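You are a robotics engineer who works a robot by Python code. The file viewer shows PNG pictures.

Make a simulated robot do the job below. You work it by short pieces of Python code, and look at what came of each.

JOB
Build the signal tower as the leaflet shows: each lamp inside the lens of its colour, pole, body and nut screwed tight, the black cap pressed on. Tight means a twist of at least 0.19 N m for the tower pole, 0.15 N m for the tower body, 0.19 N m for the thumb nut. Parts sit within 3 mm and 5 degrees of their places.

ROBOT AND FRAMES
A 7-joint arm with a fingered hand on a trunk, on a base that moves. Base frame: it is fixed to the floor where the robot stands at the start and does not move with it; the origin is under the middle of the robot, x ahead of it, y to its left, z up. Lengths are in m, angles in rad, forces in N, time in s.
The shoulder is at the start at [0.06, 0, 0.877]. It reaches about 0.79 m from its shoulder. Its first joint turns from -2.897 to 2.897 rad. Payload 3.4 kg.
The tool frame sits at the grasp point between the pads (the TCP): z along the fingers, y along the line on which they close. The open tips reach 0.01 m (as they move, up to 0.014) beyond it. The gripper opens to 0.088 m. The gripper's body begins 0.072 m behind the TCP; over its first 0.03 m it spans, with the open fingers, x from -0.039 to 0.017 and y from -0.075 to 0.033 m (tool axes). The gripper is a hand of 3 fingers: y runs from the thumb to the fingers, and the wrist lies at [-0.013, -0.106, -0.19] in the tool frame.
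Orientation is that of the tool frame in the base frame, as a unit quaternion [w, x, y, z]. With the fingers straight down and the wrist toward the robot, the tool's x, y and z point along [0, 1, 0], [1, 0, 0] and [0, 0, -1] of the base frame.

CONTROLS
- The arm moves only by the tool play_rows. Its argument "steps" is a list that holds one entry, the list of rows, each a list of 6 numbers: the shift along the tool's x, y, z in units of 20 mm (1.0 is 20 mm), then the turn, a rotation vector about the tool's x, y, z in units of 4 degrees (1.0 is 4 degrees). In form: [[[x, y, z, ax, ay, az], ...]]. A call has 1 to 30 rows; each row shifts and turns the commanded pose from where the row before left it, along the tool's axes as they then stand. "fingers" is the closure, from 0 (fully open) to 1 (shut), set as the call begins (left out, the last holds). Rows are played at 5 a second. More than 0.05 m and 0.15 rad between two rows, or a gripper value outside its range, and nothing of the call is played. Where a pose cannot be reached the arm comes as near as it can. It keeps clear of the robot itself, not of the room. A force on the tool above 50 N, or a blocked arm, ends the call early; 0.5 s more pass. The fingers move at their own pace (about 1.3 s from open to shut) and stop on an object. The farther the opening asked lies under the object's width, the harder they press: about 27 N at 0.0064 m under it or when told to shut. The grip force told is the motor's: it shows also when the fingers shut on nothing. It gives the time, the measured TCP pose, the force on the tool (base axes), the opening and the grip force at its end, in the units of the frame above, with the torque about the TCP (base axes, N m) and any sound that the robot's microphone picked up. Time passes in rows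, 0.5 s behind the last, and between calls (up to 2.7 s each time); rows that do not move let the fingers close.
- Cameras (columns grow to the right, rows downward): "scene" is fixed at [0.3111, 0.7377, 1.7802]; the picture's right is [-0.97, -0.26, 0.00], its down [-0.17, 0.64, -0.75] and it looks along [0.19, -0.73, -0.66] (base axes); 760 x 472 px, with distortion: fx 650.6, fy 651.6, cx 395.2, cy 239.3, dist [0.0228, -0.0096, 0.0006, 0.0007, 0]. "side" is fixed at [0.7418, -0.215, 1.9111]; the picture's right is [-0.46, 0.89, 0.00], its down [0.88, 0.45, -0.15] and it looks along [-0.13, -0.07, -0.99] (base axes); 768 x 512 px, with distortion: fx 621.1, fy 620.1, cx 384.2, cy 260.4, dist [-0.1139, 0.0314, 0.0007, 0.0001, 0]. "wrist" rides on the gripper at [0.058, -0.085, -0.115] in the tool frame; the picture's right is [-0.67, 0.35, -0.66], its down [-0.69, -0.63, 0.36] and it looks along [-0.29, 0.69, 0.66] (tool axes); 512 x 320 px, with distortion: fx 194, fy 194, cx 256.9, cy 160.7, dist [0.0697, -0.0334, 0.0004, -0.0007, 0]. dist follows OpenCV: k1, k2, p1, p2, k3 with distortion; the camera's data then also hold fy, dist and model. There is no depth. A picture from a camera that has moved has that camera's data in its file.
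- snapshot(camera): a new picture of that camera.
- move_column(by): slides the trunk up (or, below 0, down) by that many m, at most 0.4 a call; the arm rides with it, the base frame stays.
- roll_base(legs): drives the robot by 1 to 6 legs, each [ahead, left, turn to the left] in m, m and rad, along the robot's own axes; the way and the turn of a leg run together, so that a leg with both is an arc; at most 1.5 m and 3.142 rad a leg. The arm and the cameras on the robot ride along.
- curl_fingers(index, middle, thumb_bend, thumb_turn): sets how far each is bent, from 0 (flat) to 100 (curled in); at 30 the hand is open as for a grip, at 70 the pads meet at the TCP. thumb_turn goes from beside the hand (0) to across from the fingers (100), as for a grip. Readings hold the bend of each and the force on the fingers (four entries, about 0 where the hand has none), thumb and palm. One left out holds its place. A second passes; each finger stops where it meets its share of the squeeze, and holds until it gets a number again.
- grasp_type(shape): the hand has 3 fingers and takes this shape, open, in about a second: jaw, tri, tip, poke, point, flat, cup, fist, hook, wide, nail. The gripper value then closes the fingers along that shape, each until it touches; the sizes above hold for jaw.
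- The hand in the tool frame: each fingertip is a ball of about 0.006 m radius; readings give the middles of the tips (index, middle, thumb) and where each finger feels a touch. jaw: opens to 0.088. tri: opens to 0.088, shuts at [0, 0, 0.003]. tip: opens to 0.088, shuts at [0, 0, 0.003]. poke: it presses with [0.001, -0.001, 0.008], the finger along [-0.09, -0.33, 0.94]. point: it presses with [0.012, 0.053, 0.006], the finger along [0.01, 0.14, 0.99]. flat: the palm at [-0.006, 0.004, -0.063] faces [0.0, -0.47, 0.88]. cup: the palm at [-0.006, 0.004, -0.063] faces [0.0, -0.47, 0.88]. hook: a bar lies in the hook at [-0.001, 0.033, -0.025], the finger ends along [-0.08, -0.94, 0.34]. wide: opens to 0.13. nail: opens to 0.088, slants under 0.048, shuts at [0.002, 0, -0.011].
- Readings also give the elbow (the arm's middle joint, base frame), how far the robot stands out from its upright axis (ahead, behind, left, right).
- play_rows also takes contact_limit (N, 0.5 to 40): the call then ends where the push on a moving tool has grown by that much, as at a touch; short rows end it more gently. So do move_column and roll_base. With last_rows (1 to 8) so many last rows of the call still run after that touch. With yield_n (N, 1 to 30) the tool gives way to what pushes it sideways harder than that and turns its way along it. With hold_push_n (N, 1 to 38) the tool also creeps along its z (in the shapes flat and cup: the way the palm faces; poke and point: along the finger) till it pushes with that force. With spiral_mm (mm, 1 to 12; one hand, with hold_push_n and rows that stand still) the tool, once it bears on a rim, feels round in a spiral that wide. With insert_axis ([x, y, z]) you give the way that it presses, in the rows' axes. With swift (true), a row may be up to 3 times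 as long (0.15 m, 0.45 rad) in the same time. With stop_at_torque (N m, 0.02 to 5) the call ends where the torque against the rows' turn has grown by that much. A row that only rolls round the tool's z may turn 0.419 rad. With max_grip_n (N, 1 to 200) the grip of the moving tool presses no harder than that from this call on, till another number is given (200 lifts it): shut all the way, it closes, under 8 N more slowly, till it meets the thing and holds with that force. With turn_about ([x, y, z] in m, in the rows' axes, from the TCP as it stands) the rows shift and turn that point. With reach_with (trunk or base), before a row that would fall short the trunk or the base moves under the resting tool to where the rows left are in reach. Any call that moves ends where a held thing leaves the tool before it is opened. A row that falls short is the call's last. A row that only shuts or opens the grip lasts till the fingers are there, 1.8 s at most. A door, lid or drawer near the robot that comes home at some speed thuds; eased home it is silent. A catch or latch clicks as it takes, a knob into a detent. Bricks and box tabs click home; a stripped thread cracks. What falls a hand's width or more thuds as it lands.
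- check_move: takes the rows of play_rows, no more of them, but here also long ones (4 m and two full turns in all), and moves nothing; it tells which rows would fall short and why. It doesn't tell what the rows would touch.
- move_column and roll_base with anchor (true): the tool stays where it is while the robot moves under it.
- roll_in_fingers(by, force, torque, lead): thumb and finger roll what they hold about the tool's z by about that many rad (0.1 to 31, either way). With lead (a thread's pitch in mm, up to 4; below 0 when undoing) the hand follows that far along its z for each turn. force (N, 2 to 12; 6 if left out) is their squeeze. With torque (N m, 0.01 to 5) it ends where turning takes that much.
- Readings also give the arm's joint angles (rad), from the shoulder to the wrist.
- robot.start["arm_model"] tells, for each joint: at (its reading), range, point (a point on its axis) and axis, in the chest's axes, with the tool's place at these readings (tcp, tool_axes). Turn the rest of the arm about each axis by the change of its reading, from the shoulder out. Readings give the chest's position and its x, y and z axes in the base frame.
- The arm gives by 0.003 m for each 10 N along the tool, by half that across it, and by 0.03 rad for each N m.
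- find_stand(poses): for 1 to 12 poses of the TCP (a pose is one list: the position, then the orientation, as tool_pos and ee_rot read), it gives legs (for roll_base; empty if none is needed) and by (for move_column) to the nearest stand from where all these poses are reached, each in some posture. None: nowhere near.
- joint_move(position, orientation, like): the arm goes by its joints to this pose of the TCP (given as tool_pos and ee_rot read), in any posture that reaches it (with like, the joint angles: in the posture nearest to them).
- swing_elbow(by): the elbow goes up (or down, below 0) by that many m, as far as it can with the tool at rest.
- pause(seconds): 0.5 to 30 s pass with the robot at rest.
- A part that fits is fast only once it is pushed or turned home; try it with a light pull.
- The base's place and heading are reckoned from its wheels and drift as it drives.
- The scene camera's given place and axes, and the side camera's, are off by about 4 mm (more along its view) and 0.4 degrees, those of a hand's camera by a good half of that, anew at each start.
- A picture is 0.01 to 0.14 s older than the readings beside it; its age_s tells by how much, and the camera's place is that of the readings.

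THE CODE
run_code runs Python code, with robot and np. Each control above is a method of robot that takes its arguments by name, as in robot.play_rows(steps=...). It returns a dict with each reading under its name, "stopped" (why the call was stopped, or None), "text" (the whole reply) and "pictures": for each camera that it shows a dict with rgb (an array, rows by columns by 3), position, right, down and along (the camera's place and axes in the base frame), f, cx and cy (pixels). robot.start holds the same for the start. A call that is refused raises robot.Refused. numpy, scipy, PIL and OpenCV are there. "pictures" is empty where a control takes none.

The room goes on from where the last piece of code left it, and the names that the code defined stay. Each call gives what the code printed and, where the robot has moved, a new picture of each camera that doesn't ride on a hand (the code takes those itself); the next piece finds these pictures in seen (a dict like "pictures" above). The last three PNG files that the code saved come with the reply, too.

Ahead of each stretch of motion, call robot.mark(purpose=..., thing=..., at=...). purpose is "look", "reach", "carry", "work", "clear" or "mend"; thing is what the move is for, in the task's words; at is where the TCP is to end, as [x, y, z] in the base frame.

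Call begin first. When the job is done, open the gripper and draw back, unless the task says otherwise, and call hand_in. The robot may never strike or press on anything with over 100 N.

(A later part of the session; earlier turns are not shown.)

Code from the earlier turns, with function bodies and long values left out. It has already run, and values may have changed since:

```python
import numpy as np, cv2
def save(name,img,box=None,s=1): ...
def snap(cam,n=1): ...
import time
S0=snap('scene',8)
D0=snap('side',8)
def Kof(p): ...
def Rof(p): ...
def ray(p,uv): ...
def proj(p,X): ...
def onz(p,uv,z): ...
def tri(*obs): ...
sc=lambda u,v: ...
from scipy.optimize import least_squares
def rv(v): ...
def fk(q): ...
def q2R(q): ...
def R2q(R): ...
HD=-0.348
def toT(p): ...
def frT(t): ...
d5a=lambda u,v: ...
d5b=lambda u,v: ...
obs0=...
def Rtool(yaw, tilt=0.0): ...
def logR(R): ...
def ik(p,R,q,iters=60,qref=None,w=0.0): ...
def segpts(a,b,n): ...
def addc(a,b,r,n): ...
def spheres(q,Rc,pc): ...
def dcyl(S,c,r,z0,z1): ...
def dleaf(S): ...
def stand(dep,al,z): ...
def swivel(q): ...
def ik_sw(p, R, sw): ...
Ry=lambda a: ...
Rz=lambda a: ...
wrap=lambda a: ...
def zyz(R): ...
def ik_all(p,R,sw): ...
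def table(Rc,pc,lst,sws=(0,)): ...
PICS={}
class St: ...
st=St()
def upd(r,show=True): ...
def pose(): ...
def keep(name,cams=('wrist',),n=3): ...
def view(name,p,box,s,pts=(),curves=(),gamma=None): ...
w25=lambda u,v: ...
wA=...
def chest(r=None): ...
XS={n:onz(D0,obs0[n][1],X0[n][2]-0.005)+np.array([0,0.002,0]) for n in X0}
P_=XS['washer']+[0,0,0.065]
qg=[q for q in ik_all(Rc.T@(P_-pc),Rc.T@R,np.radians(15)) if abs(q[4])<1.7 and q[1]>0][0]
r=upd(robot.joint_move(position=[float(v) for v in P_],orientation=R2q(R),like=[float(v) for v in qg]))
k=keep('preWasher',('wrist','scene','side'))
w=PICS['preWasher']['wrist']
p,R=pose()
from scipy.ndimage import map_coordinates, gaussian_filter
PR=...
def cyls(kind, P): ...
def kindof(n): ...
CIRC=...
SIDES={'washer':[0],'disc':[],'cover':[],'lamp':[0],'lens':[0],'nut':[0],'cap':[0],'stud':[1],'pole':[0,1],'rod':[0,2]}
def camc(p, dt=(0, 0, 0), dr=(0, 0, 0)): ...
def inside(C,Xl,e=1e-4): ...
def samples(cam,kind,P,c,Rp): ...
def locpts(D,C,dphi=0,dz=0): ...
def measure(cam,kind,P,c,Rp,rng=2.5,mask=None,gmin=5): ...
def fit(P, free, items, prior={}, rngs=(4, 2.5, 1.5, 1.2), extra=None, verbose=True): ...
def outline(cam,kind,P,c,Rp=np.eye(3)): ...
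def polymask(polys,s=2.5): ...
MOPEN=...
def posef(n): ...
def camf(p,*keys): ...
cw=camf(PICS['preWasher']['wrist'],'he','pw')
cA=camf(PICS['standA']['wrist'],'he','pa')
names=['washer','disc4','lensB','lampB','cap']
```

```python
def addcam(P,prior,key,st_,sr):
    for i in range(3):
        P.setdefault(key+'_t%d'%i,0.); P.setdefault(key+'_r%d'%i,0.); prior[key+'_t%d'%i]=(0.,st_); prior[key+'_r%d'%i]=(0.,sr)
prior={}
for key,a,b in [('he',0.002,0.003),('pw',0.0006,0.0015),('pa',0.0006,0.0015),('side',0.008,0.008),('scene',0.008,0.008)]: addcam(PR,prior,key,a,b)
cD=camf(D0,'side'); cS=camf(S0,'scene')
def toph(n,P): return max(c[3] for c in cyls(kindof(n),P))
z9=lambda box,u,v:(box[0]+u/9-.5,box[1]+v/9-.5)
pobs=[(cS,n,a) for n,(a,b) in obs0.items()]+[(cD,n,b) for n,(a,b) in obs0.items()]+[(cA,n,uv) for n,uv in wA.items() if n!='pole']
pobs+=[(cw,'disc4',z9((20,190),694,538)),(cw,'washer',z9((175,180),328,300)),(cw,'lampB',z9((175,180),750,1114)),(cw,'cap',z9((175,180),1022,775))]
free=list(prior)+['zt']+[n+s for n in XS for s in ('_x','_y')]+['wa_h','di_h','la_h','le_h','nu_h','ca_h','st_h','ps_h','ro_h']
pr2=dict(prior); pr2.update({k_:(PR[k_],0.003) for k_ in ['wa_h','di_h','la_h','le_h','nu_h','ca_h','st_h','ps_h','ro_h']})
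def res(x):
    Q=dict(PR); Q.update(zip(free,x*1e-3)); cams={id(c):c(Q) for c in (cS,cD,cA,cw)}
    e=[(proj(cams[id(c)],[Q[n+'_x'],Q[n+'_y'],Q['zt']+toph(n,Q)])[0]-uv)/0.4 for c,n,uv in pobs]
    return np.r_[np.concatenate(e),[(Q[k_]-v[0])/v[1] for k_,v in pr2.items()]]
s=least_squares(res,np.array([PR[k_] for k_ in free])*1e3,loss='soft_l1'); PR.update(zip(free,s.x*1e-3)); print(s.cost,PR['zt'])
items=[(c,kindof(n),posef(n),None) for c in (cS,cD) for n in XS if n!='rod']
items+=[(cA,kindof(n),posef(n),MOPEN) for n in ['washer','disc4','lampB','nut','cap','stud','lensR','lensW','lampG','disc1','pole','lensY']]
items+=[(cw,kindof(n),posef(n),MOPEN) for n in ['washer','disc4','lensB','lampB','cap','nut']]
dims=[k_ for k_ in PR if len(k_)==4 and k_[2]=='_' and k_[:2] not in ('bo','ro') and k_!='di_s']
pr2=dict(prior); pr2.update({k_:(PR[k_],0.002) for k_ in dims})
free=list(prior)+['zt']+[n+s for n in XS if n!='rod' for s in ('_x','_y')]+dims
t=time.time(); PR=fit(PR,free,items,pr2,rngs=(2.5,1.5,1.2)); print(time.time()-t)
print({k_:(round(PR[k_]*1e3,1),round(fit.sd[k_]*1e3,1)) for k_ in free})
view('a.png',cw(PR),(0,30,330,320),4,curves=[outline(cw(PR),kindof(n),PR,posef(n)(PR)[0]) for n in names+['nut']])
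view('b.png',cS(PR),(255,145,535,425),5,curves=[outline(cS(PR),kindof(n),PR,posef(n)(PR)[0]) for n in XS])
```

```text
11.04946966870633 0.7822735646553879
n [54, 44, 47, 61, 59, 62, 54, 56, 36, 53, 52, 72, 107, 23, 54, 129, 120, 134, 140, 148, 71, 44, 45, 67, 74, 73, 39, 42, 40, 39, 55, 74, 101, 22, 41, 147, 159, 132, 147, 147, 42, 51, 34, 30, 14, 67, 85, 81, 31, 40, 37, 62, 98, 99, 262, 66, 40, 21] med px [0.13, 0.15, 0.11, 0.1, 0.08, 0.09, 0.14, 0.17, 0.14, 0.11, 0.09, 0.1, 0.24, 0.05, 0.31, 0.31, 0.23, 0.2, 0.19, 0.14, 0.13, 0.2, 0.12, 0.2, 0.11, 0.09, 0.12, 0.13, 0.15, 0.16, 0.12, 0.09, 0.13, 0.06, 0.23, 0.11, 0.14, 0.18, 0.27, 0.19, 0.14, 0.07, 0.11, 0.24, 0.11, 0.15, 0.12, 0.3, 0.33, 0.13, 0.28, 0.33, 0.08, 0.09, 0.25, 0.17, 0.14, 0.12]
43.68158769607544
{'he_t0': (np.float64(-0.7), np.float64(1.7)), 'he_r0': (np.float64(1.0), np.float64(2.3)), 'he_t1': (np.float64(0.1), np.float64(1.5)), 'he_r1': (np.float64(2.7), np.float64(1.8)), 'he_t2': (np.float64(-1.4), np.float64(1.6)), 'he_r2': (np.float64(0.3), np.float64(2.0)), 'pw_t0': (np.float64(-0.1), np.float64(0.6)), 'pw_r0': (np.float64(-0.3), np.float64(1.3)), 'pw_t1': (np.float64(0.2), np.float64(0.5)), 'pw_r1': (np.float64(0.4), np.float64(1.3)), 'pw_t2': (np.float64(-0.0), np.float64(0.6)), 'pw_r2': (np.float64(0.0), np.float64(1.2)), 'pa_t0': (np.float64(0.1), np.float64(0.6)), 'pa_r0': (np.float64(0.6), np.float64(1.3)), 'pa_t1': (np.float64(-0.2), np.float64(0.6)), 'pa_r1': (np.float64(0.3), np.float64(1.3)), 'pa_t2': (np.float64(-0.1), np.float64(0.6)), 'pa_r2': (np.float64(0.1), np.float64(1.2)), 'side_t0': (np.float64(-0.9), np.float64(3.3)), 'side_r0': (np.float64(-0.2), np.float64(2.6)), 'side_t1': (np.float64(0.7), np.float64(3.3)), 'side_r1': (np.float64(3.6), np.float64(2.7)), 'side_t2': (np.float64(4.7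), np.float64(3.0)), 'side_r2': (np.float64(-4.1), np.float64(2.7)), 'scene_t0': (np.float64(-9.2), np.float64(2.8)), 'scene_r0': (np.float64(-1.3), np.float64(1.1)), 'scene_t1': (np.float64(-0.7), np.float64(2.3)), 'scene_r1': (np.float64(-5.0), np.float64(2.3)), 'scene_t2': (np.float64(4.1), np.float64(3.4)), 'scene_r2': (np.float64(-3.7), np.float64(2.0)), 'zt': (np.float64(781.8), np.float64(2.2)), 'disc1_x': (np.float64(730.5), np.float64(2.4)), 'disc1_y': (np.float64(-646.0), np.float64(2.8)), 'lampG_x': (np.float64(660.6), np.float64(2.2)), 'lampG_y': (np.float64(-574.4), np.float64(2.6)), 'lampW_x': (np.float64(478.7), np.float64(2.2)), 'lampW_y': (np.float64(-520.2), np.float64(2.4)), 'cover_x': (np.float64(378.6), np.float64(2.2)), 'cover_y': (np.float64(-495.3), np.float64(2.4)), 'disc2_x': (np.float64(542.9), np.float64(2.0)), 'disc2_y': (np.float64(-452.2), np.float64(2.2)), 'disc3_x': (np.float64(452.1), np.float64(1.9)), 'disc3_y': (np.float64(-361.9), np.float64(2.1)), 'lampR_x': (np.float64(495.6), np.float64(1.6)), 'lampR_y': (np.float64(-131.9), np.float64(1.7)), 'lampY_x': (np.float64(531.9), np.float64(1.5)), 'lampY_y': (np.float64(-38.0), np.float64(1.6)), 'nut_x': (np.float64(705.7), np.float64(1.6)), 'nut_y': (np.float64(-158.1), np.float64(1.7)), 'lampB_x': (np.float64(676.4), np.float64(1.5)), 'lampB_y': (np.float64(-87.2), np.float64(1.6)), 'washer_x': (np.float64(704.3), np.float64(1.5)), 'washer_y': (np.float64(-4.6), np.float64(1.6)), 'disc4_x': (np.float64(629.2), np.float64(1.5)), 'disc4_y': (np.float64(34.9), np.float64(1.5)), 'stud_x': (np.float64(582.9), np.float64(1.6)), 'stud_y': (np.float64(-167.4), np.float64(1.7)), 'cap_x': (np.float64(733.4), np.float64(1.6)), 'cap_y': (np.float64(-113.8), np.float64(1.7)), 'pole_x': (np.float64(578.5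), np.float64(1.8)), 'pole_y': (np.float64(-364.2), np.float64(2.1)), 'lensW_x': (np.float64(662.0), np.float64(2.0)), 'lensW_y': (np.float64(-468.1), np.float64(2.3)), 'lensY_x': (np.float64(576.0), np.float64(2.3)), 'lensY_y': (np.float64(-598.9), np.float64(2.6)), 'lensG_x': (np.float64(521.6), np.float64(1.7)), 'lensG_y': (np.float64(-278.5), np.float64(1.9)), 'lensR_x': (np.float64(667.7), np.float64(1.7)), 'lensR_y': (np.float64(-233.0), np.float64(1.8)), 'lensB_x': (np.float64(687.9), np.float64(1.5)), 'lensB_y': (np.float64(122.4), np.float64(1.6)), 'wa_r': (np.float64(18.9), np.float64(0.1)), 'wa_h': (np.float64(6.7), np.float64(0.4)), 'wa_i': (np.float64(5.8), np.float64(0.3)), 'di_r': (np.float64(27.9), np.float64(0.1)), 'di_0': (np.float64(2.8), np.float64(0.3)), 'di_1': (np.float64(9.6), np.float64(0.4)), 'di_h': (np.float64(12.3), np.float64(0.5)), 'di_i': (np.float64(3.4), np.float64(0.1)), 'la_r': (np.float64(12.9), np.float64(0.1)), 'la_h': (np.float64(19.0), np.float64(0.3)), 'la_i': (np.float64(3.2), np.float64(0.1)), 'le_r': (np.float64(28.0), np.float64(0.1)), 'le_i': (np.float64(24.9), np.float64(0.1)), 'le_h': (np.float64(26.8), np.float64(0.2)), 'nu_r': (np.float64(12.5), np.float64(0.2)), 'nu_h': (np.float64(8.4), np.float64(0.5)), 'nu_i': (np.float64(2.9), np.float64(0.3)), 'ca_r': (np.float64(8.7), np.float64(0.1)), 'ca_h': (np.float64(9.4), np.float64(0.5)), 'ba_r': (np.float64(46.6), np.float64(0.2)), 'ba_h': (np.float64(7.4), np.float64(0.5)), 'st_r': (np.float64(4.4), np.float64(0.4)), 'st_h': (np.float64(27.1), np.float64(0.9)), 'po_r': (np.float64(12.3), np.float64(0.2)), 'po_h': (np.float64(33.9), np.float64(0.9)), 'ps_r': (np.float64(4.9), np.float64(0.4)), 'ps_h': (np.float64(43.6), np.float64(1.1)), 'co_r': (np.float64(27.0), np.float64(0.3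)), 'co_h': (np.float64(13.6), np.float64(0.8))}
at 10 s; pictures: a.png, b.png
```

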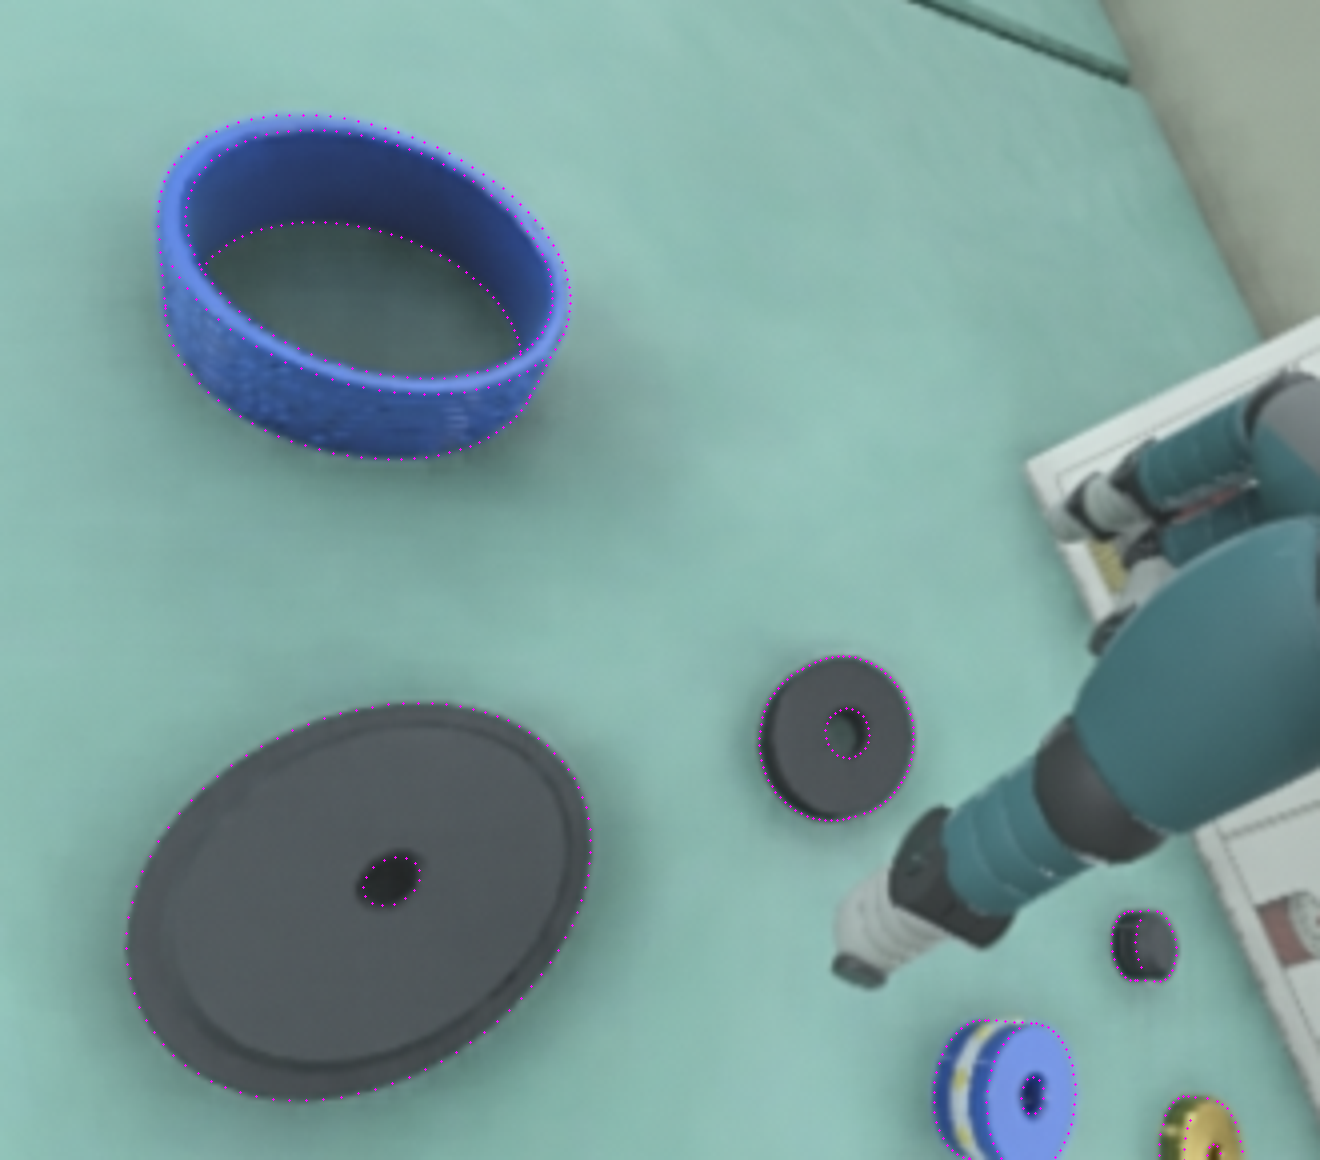

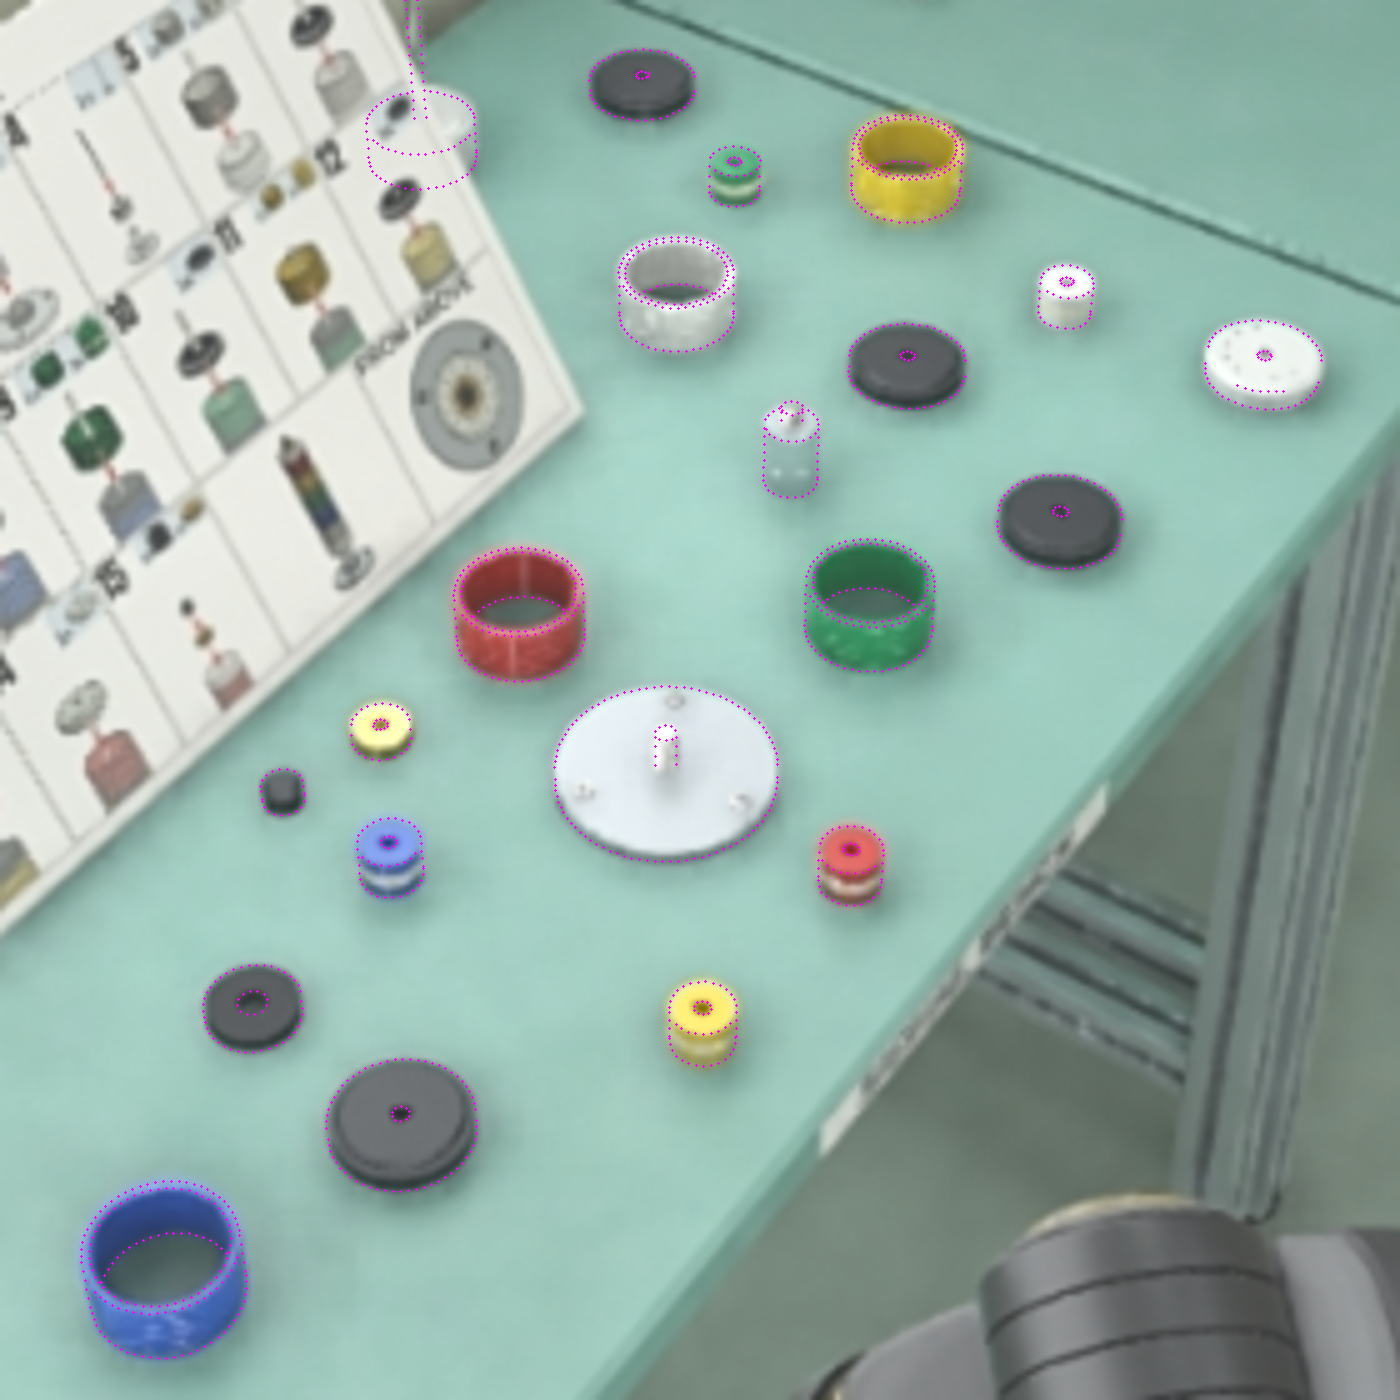

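```python
st.cp=P_.copy(); st.cR=Rtool(HD+np.radians(30))
def plan(wps,v=0.04,w=0.12,blend=0.04,acc=0.4,p0=None,R0=None):
    p0=st.cp if p0 is None else p0; R0=st.cR if R0 is None else R0
    N=[np.r_[p0,0,0,0]]
    for p_,R_ in wps:
        N.append(np.r_[p_,N[-1][3:] if R_ is None else logR(R_@R0.T)])
    N=np.array(N); L=[N[0]]
    for i in range(1,len(N)-1):
        a,b,c=N[i-1],N[i],N[i+1]; la=max(np.linalg.norm((b-a)[:3]),1e-6); lc=max(np.linalg.norm((c-b)[:3]),1e-6)
        A=b+(a-b)*min(blend/la,0.5); C=b+(c-b)*min(blend/lc,0.5)
        for t_ in np.linspace(0,1,21): L.append((1-t_)**2*A+2*t_*(1-t_)*b+t_**2*C)
    L.append(N[-1]); L=np.array(L); dL=np.diff(L,axis=0)
    ds=np.maximum(np.linalg.norm(dL[:,:3],axis=1)/v,np.linalg.norm(dL[:,3:],axis=1)/w)+1e-9; S=np.r_[0,np.cumsum(ds)]
    n=1
    while True:
        sp=np.minimum(1,acc*np.minimum(np.arange(1,n+1),np.arange(n,0,-1)))
        if sp.sum()>=S[-1]-1e-6: break
        n+=1
    s=np.cumsum(sp)/sp.sum()*S[-1]; Q=np.stack([np.interp(s,S,L[:,j]) for j in range(6)],1)
    return [(q[:3],rv(q[3:])@R0) for q in Q]
def rows_of(poses,p0=None,R0=None):
    p=st.cp if p0 is None else p0; R=st.cR if R0 is None else R0; out=[]
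    for p_,R_ in poses:
        out.append([float(x) for x in np.r_[R.T@(p_-p)/0.02,logR(R.T@R_)/np.radians(4)]]); p,R=p_,R_
    return out
def play(poses,still=0,show=True,**kw):
    rows=rows_of(poses)+[[0.]*6]*still
    r=upd(robot.play_rows(steps=[rows],**kw),show)
    if poses: st.cp,st.cR=poses[-1][0].copy(),poses[-1][1].copy()
    p,R=pose(); print('rows',len(rows),'meas-cmd mm',np.round((p-st.cp)*1e3,1),'mrad',np.round(logR(R@st.cR.T)*1e3,1))
    return r
def chk(poses):
    r=robot.check_move(steps=[rows_of(poses)]); print(r['text'].split('\n')[0]); return r['text'].startswith('every row')
def xy(n,z=0.): return np.array([PR[n+'_x'],PR[n+'_y'],PR['zt']+z])
UP=np.array([0,0,1.])
robot.mark(purpose='reach',thing='black washer',at=[float(v) for v in xy('washer',0.012)])
r=play(plan([(xy('washer',0.021),None)],v=0.015),fingers=0.40)
print(r['text']); print(r['pictures'].keys())
k=keep('lowWasher'); w=k['wrist']; p,R=pose(); print(R.T@(w['position']-p))
cl=camf(w,'he'); view('a.png',cl(PR),(160,100,340,290),6,curves=[outline(cl(PR),'washer',PR,xy('washer'))],pts=[p+R@np.array(t_) for t_ in r['fingertips']])
```

```text
stopped: None
time_s 11.7; tool_pos [0.704, -0.004, 0.803]; ee_rot [0.001, 0.644, 0.765, 0.0]; contact_force [-0.3, 0.0, -0.1]; moment [0.01, 0.0, -0.05]; grip_width 0.0526; grip_force 0.1; finger forces [0.1, 0.0, 0.1, 0.1, 0.0, 0.0]; fingertips [[0.001, 0.0314, 0.0038], [-0.0076, -0.0033, -0.0394], [0.0001, -0.0333, 0.0029]]; joint angles [-1.133, 0.979, -0.33, 1.286, -0.058, 0.319, 0.545]; elbow [0.3563, -0.1463, 1.1513]
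  * joints allow a turn about the tool's z of : [0.873, -1.396]
rows 5 meas-cmd mm [-0.3  0.6  0.2] mrad [-1.3 -1.5 -4.3]
time_s: 11.7
tool_pos: [0.704, -0.004, 0.803]
ee_rot: [0.001, 0.644, 0.765, 0.0]
contact_force: [-0.3, 0.0, -0.1]
moment: [0.01, 0.0, -0.05]
grip_width: 0.0526
grip_force: 0.1
shape: tip
bend: [47.0, 93.0, 45.0, 100.0]
finger forces: [0.1, 0.0, 0.1, 0.1, 0.0, 0.0]
fingertips: [[0.001, 0.0314, 0.0038], [-0.0076, -0.0033, -0.0394], [0.0001, -0.0333, 0.0029]]
joint angles: [-1.133, 0.979, -0.33, 1.286, -0.058, 0.319, 0.545]
elbow: [0.3563, -0.1463, 1.1513]
joints allow a turn about the tool's z of: [0.873, -1.396]
trunk travel left (down, up): [-0.508, 0.082]
robot x, y, heading: [0.1255, -0.2855, -0.358]
stands out: [0.486, 0.278, 0.495, 0.277]
chest position: [0.1239, -0.2785, 1.0346]
chest axes: [[0.9366, -0.3504, 0.0003], [0.3504, 0.9366, -0.0014], [0.0002, 0.0014, 1.0]]
dict_keys([])
[ 0.0583 -0.0859 -0.1161]
at 12 s; pictures: scene, side, a.png
```

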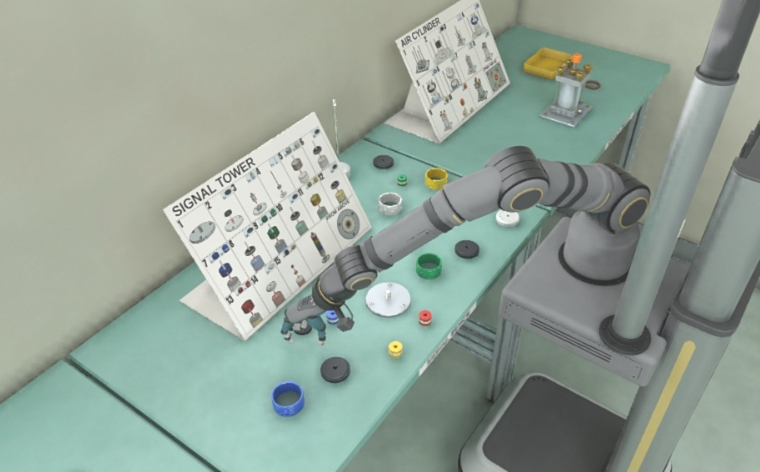

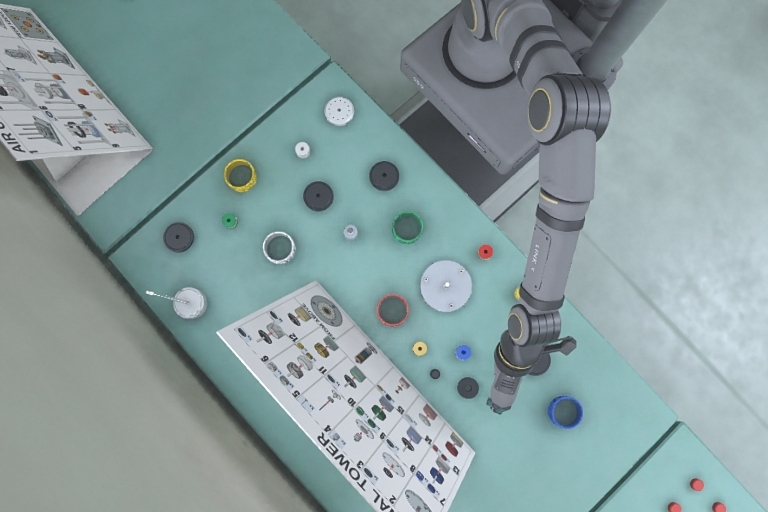

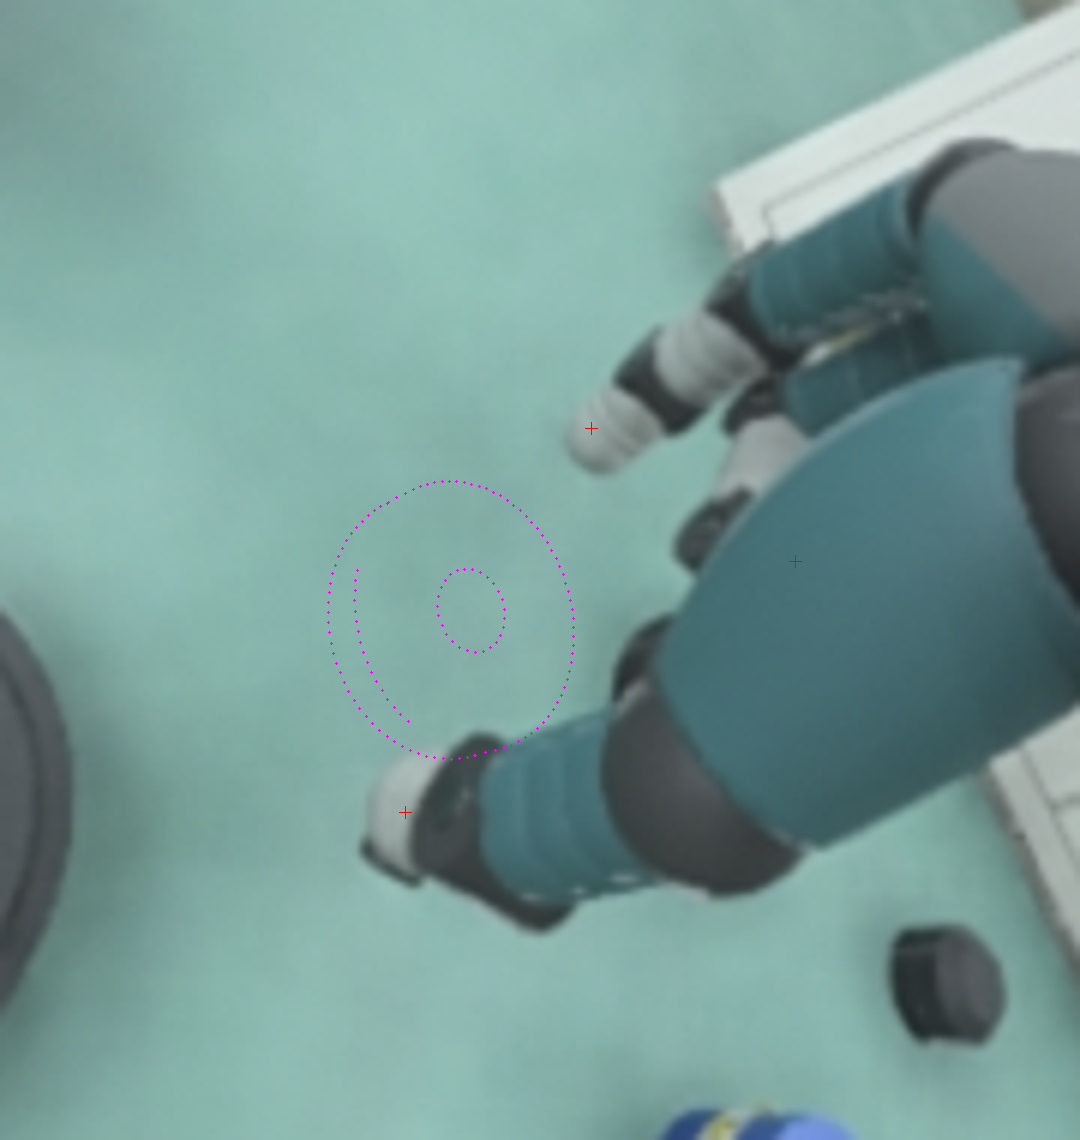

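```python
k=keep('lowWasher',('wrist','scene','side'))
cD1=camf(k['side'],'side'); cS1=camf(k['scene'],'scene')
Xn=tri((cD1(PR),(467.5,387)),(cS1(PR),(301,329)))
print(Xn, onz(cD1(PR),(467.5,387),PR['zt']+PR['wa_h']))
view('a.png',cD1(PR),(135,85,605,445),3,curves=[outline(cD1(PR),kindof(n),PR,xy(n)) for n in XS])
view('b.png',cS1(PR),(255,255,435,425),6,curves=[outline(cS1(PR),kindof(n),PR,xy(n)) for n in XS])
save('c.png',k['wrist']['rgb'],None,2.5)
```

```text
(array([ 0.7291, -0.049 ,  0.7788]), [np.float64(0.0017111965722961114), np.float64(0.0017111965722960598)]) [ 0.7277 -0.0511  0.7884]
at 12 s; pictures: a.png, b.png, c.png
```

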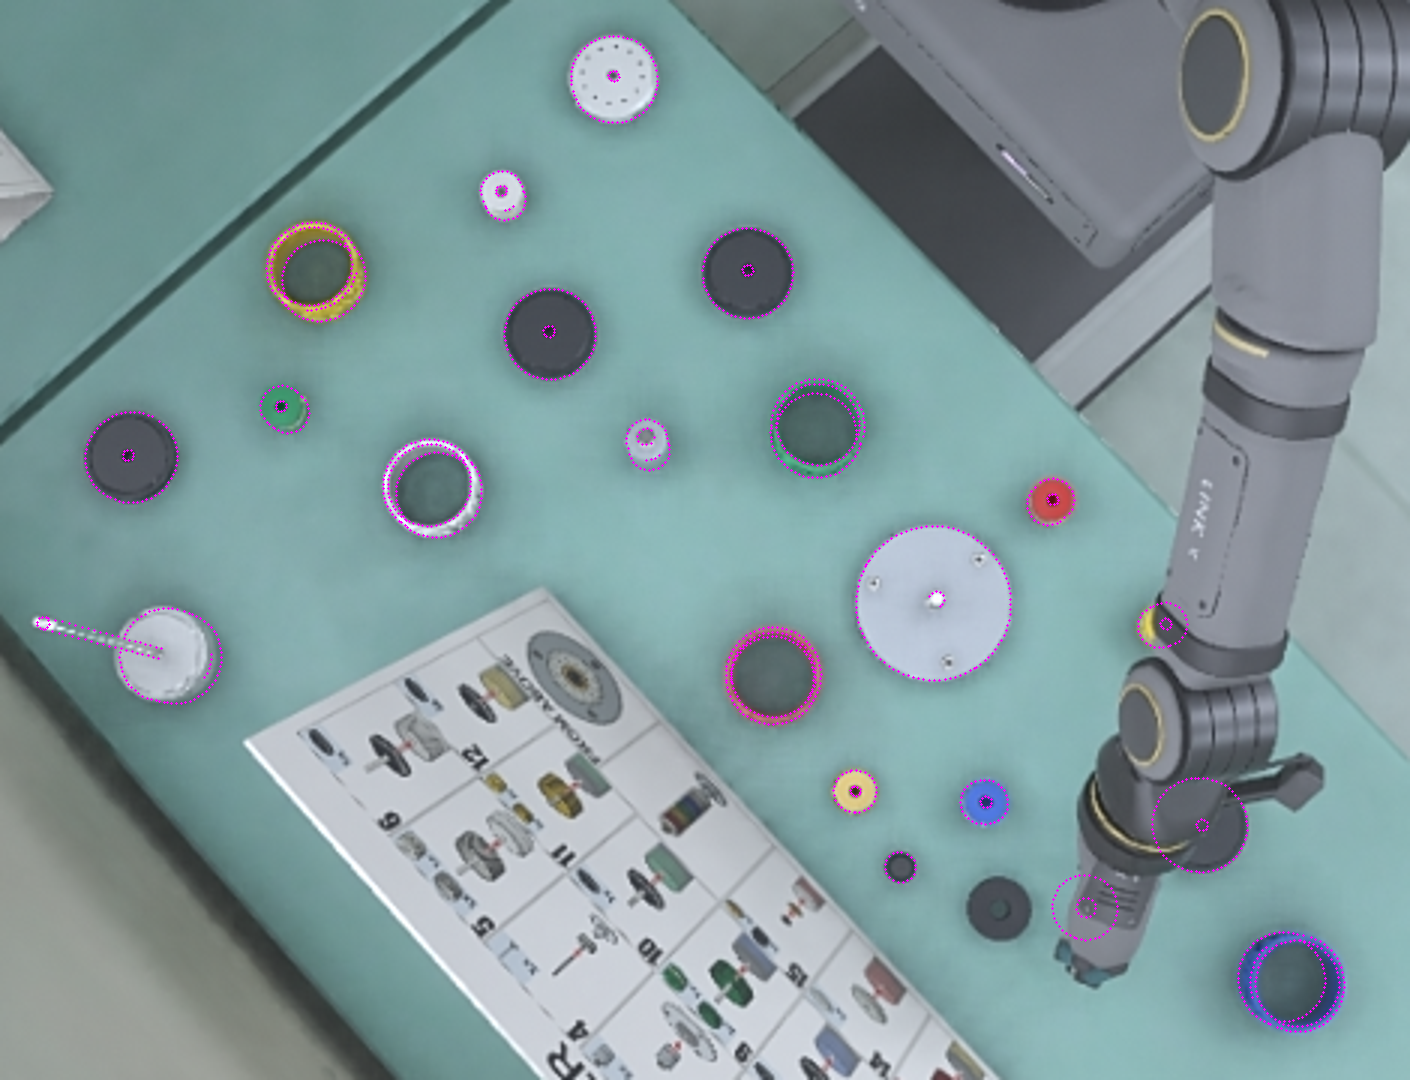

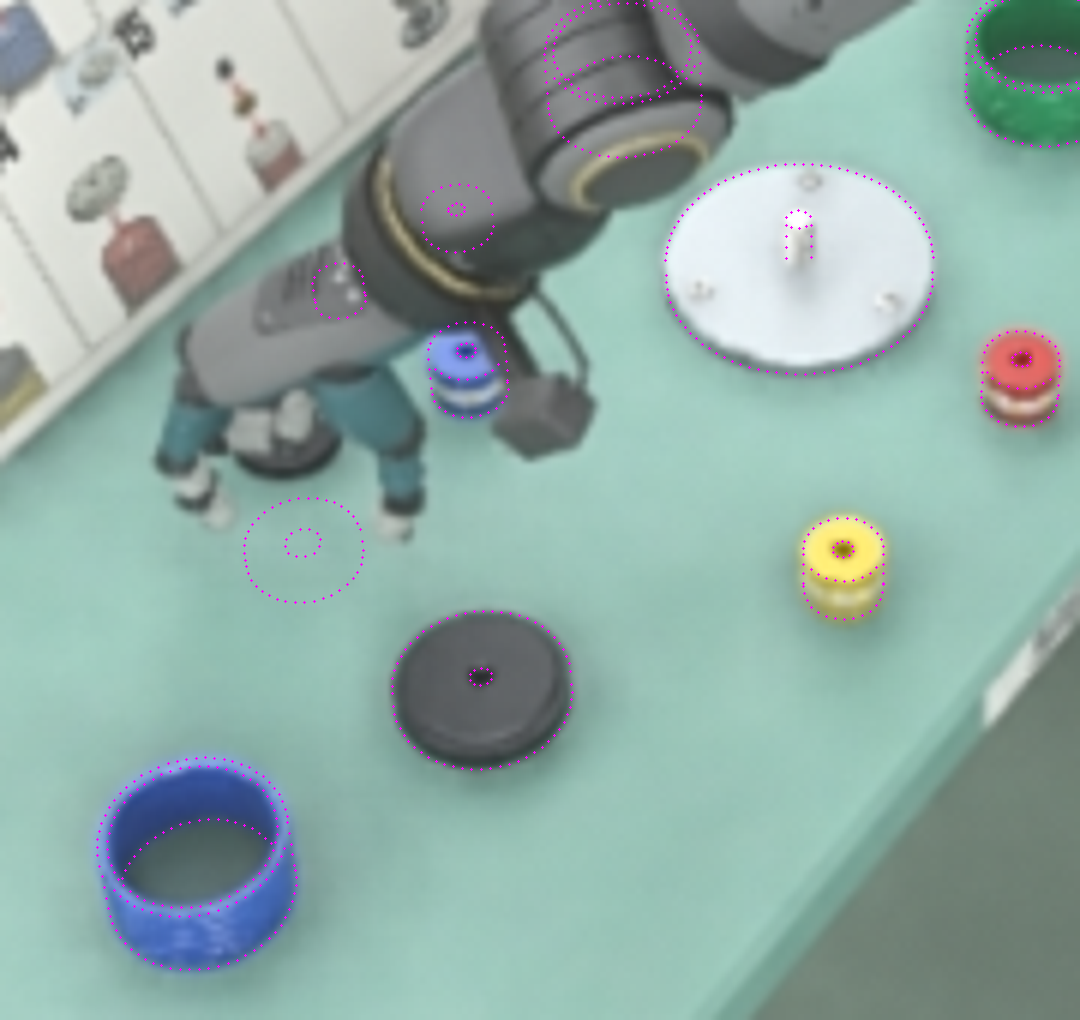

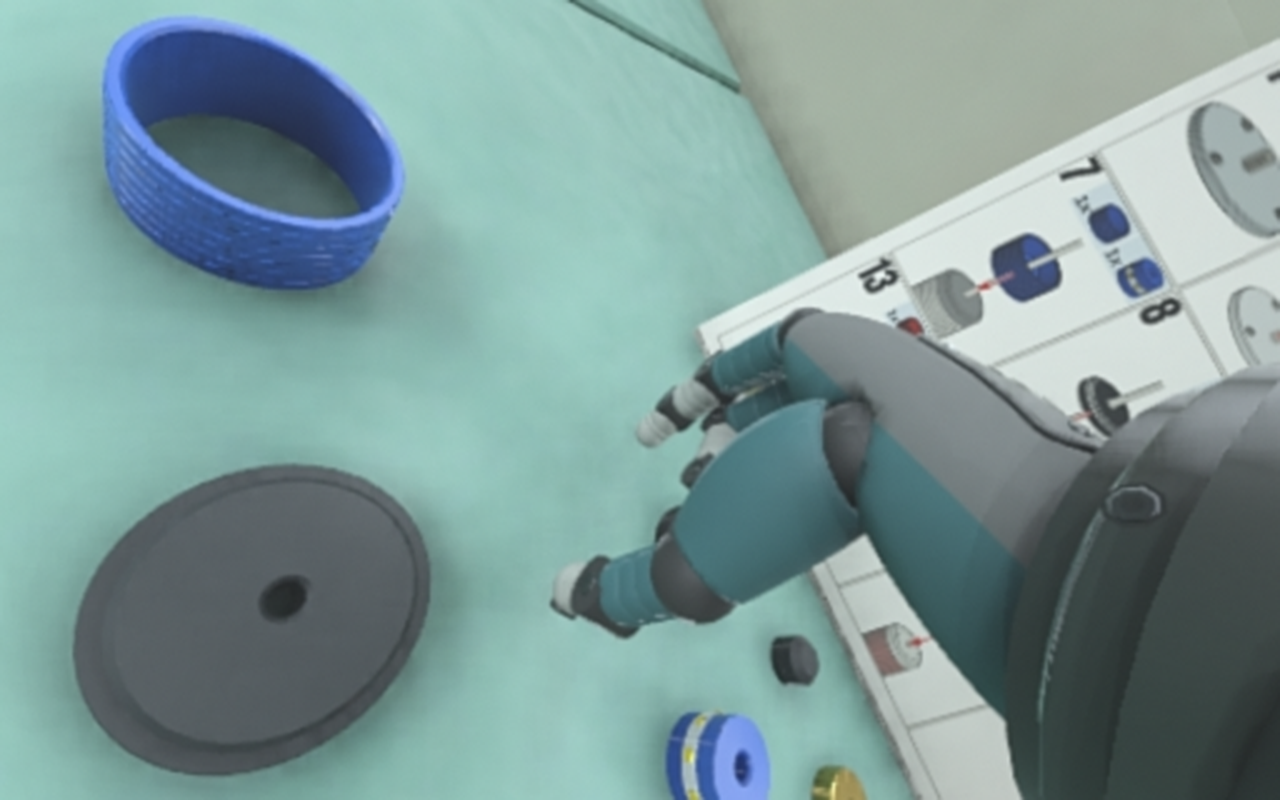

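```python
PR['washer_x'],PR['washer_y']=0.7277,-0.0511
PR=fit(PR,['washer_x','washer_y'],[(cD1,'washer',posef('washer'),None)],rngs=(2,1.2)); print(xy('washer'))
robot.mark(purpose='mend',thing='black washer',at=[float(v) for v in xy('washer',0.012)])
Rn=Rtool(HD+np.radians(17))
mid=(st.cp+xy('washer',0.021))/2+[0,0,0.014]
r=play(plan([(mid,None),(xy('washer',0.023),Rn)],v=0.02,w=0.1))
k=keep('lowWasher2'); w=k['wrist']; p,R=pose(); print(R.T@(w['position']-p))
cl=camf(w,'he'); view('a.png',cl(PR),(160,100,340,290),6,curves=[outline(cl(PR),'washer',PR,xy('washer'))],pts=[p+R@np.array(t_) for t_ in r['fingertips']])
```

```text
n [58] med px [0.11]
[ 0.7284 -0.0501  0.7818]
stopped: None
time_s 13.3; tool_pos [0.7287, -0.0509, 0.8051]; ee_rot [-0.001, 0.725, 0.689, -0.002]; contact_force [-0.1, 0.1, 0.5]; moment [0.0, 0.03, 0.05]; grip_width 0.0535; grip_force 0.1; finger forces [0.1, 0.1, 0.0, 0.1, 0.0, 0.0]; fingertips [[-0.0003, 0.0318, 0.0044], [-0.0076, -0.0033, -0.0394], [0.0001, -0.0333, 0.0029]]; joint angles [-1.143, 1.026, -0.456, 1.243, -0.019, 0.4, 0.709]; elbow [0.3608, -0.1424, 1.1465]
  * joints allow a turn about the tool's z of : [0.698, -1.571]
rows 5 meas-cmd mm [ 0.3 -0.8  0.3] mrad [-1.3  4.3  0.4]
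[ 0.0587 -0.0867 -0.1145]
at 13 s; pictures: scene, side, a.png
```

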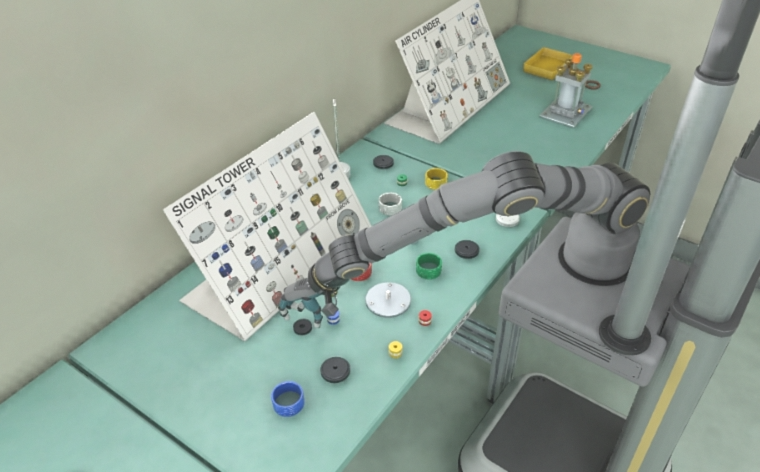

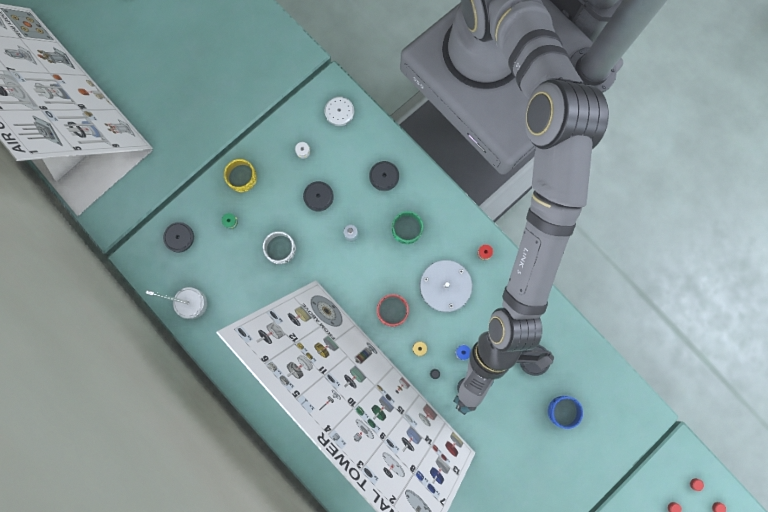

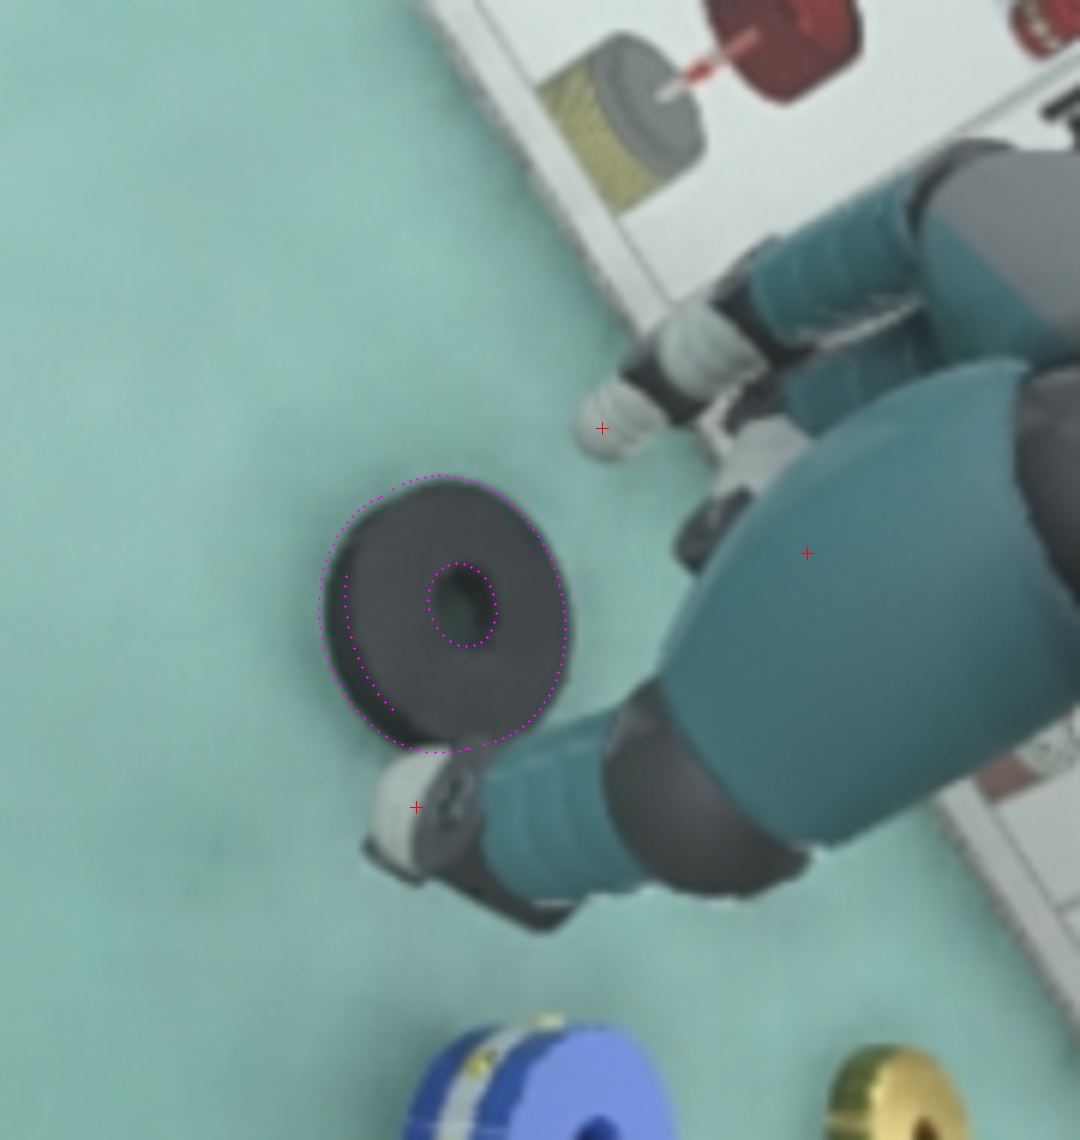

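```python
def line(d,steps):
    # poses along direction d with the given step lengths
    return [(st.cp+np.array(d)*s_,st.cR) for s_ in np.cumsum(steps)]
def sync(z_only=True):
    p,R=pose()
    if z_only: st.cp=np.r_[st.cp[:2],p[2]]
    else: st.cp,st.cR=p,R
robot.mark(purpose='reach',thing='black washer',at=[float(v) for v in xy('washer',0.010)])
r=play(line(-UP,[0.004,0.004,0.002,0.002,0.0015,0.0015,0.0015,0.0015]),contact_limit=2.5)
print(r['text'])
```

```text
stopped: stopped in row 8: the force on the tool changed by as much as was asked; the commanded pose now lies on the row's line, as far along as the tool got
time_s 15.4; tool_pos [0.7287, -0.0499, 0.7902]; ee_rot [0.0, 0.725, 0.689, -0.001]; contact_force [0.7, -0.4, 0.5]; moment [-0.01, -0.03, 0.01]; grip_width 0.052; grip_force 0.1; finger forces [0.0, 0.0, 0.0, 0.1, 0.0, 0.1]; fingertips [[-0.0003, 0.0318, 0.0028], [-0.0076, -0.0033, -0.0394], [0.0001, -0.0333, 0.0029]]; joint angles [-1.141, 1.063, -0.456, 1.229, -0.017, 0.38, 0.723]; elbow [0.3659, -0.1405, 1.136]
  * joints allow a turn about the tool's z of : [0.698, -1.396]
  * stopped in row 8 : the force on the tool changed by as much as was asked; the commanded pose now lies on the row's line, as far along as the tool got
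rows 8 meas-cmd mm [0.3 0.2 3.4] mrad [-1.4  1.4  0.4]
time_s: 15.4
tool_pos: [0.7287, -0.0499, 0.7902]
ee_rot: [0.0, 0.725, 0.689, -0.001]
contact_force: [0.7, -0.4, 0.5]
moment: [-0.01, -0.03, 0.01]
grip_width: 0.052
grip_force: 0.1
shape: tip
bend: [46.0, 93.0, 46.0, 100.0]
finger forces: [0.0, 0.0, 0.0, 0.1, 0.0, 0.1]
fingertips: [[-0.0003, 0.0318, 0.0028], [-0.0076, -0.0033, -0.0394], [0.0001, -0.0333, 0.0029]]
joint angles: [-1.141, 1.063, -0.456, 1.229, -0.017, 0.38, 0.723]
elbow: [0.3659, -0.1405, 1.136]
joints allow a turn about the tool's z of: [0.698, -1.396]
trunk travel left (down, up): [-0.508, 0.082]
robot x, y, heading: [0.1255, -0.2855, -0.358]
stands out: [0.53, 0.278, 0.472, 0.277]
chest position: [0.124, -0.2785, 1.0345]
chest axes: [[0.9366, -0.3504, 0.0003], [0.3504, 0.9366, -0.0014], [0.0002, 0.0014, 1.0]]
stopped in row 8: the force on the tool changed by as much as was asked; the commanded pose now lies on the row's line, as far along as the tool got
at 15 s; pictures: scene, side
```

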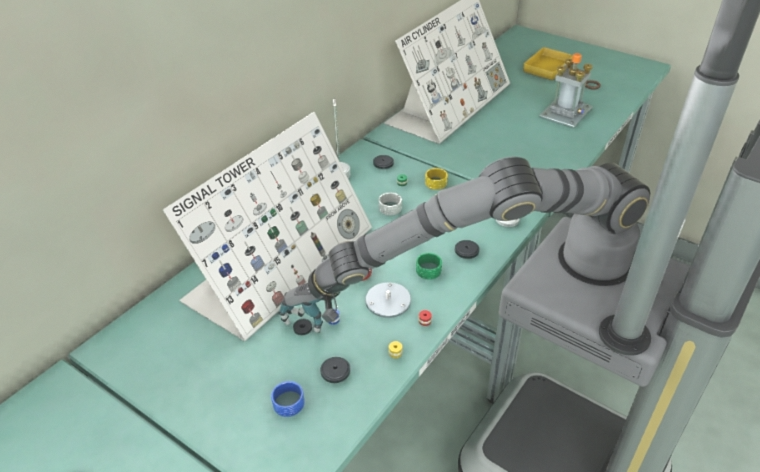

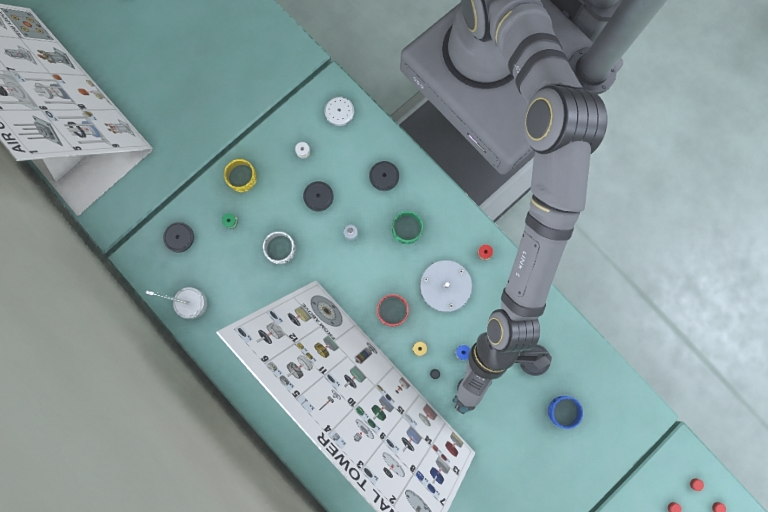

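```python
sync()
r=play([],still=1,fingers=1.0,max_grip_n=8)
k=keep('gripWasher'); w=k['wrist']; p,R=pose()
cl=camf(w,'he'); view('a.png',cl(PR),(160,100,340,290),6,curves=[outline(cl(PR),'washer',PR,xy('washer'))],pts=[p+R@np.array(t_) for t_ in r['fingertips']])
```

```text
stopped: None
time_s 16.8; tool_pos [0.7287, -0.0499, 0.7903]; ee_rot [-0.001, 0.725, 0.689, -0.002]; contact_force [-0.5, -0.2, 0.1]; moment [-0.02, 0.0, -0.04]; grip_width 0.0341; grip_force 8.1; finger forces [7.0, 0.1, 0.0, 0.1, 6.9, 0.1]; fingertips [[0.0001, 0.0209, 0.0033], [-0.0078, -0.0032, -0.0417], [0.0003, -0.0251, 0.0022]]; joint angles [-1.141, 1.063, -0.456, 1.229, -0.017, 0.382, 0.721]; elbow [0.3628, -0.1403, 1.1339]
  * mean force : [0.17, 0.0, 0.19]
  * touch : [[0.0004, 0.0172, 0.0028], None, [0.0001, -0.0204, 0.0021]]
  * joints allow a turn about the tool's z of : [0.698, -1.396]
rows 1 meas-cmd mm [0.3 0.2 0.1] mrad [-1.3  4.3  0.4]
at 17 s; pictures: scene, side, a.png
```

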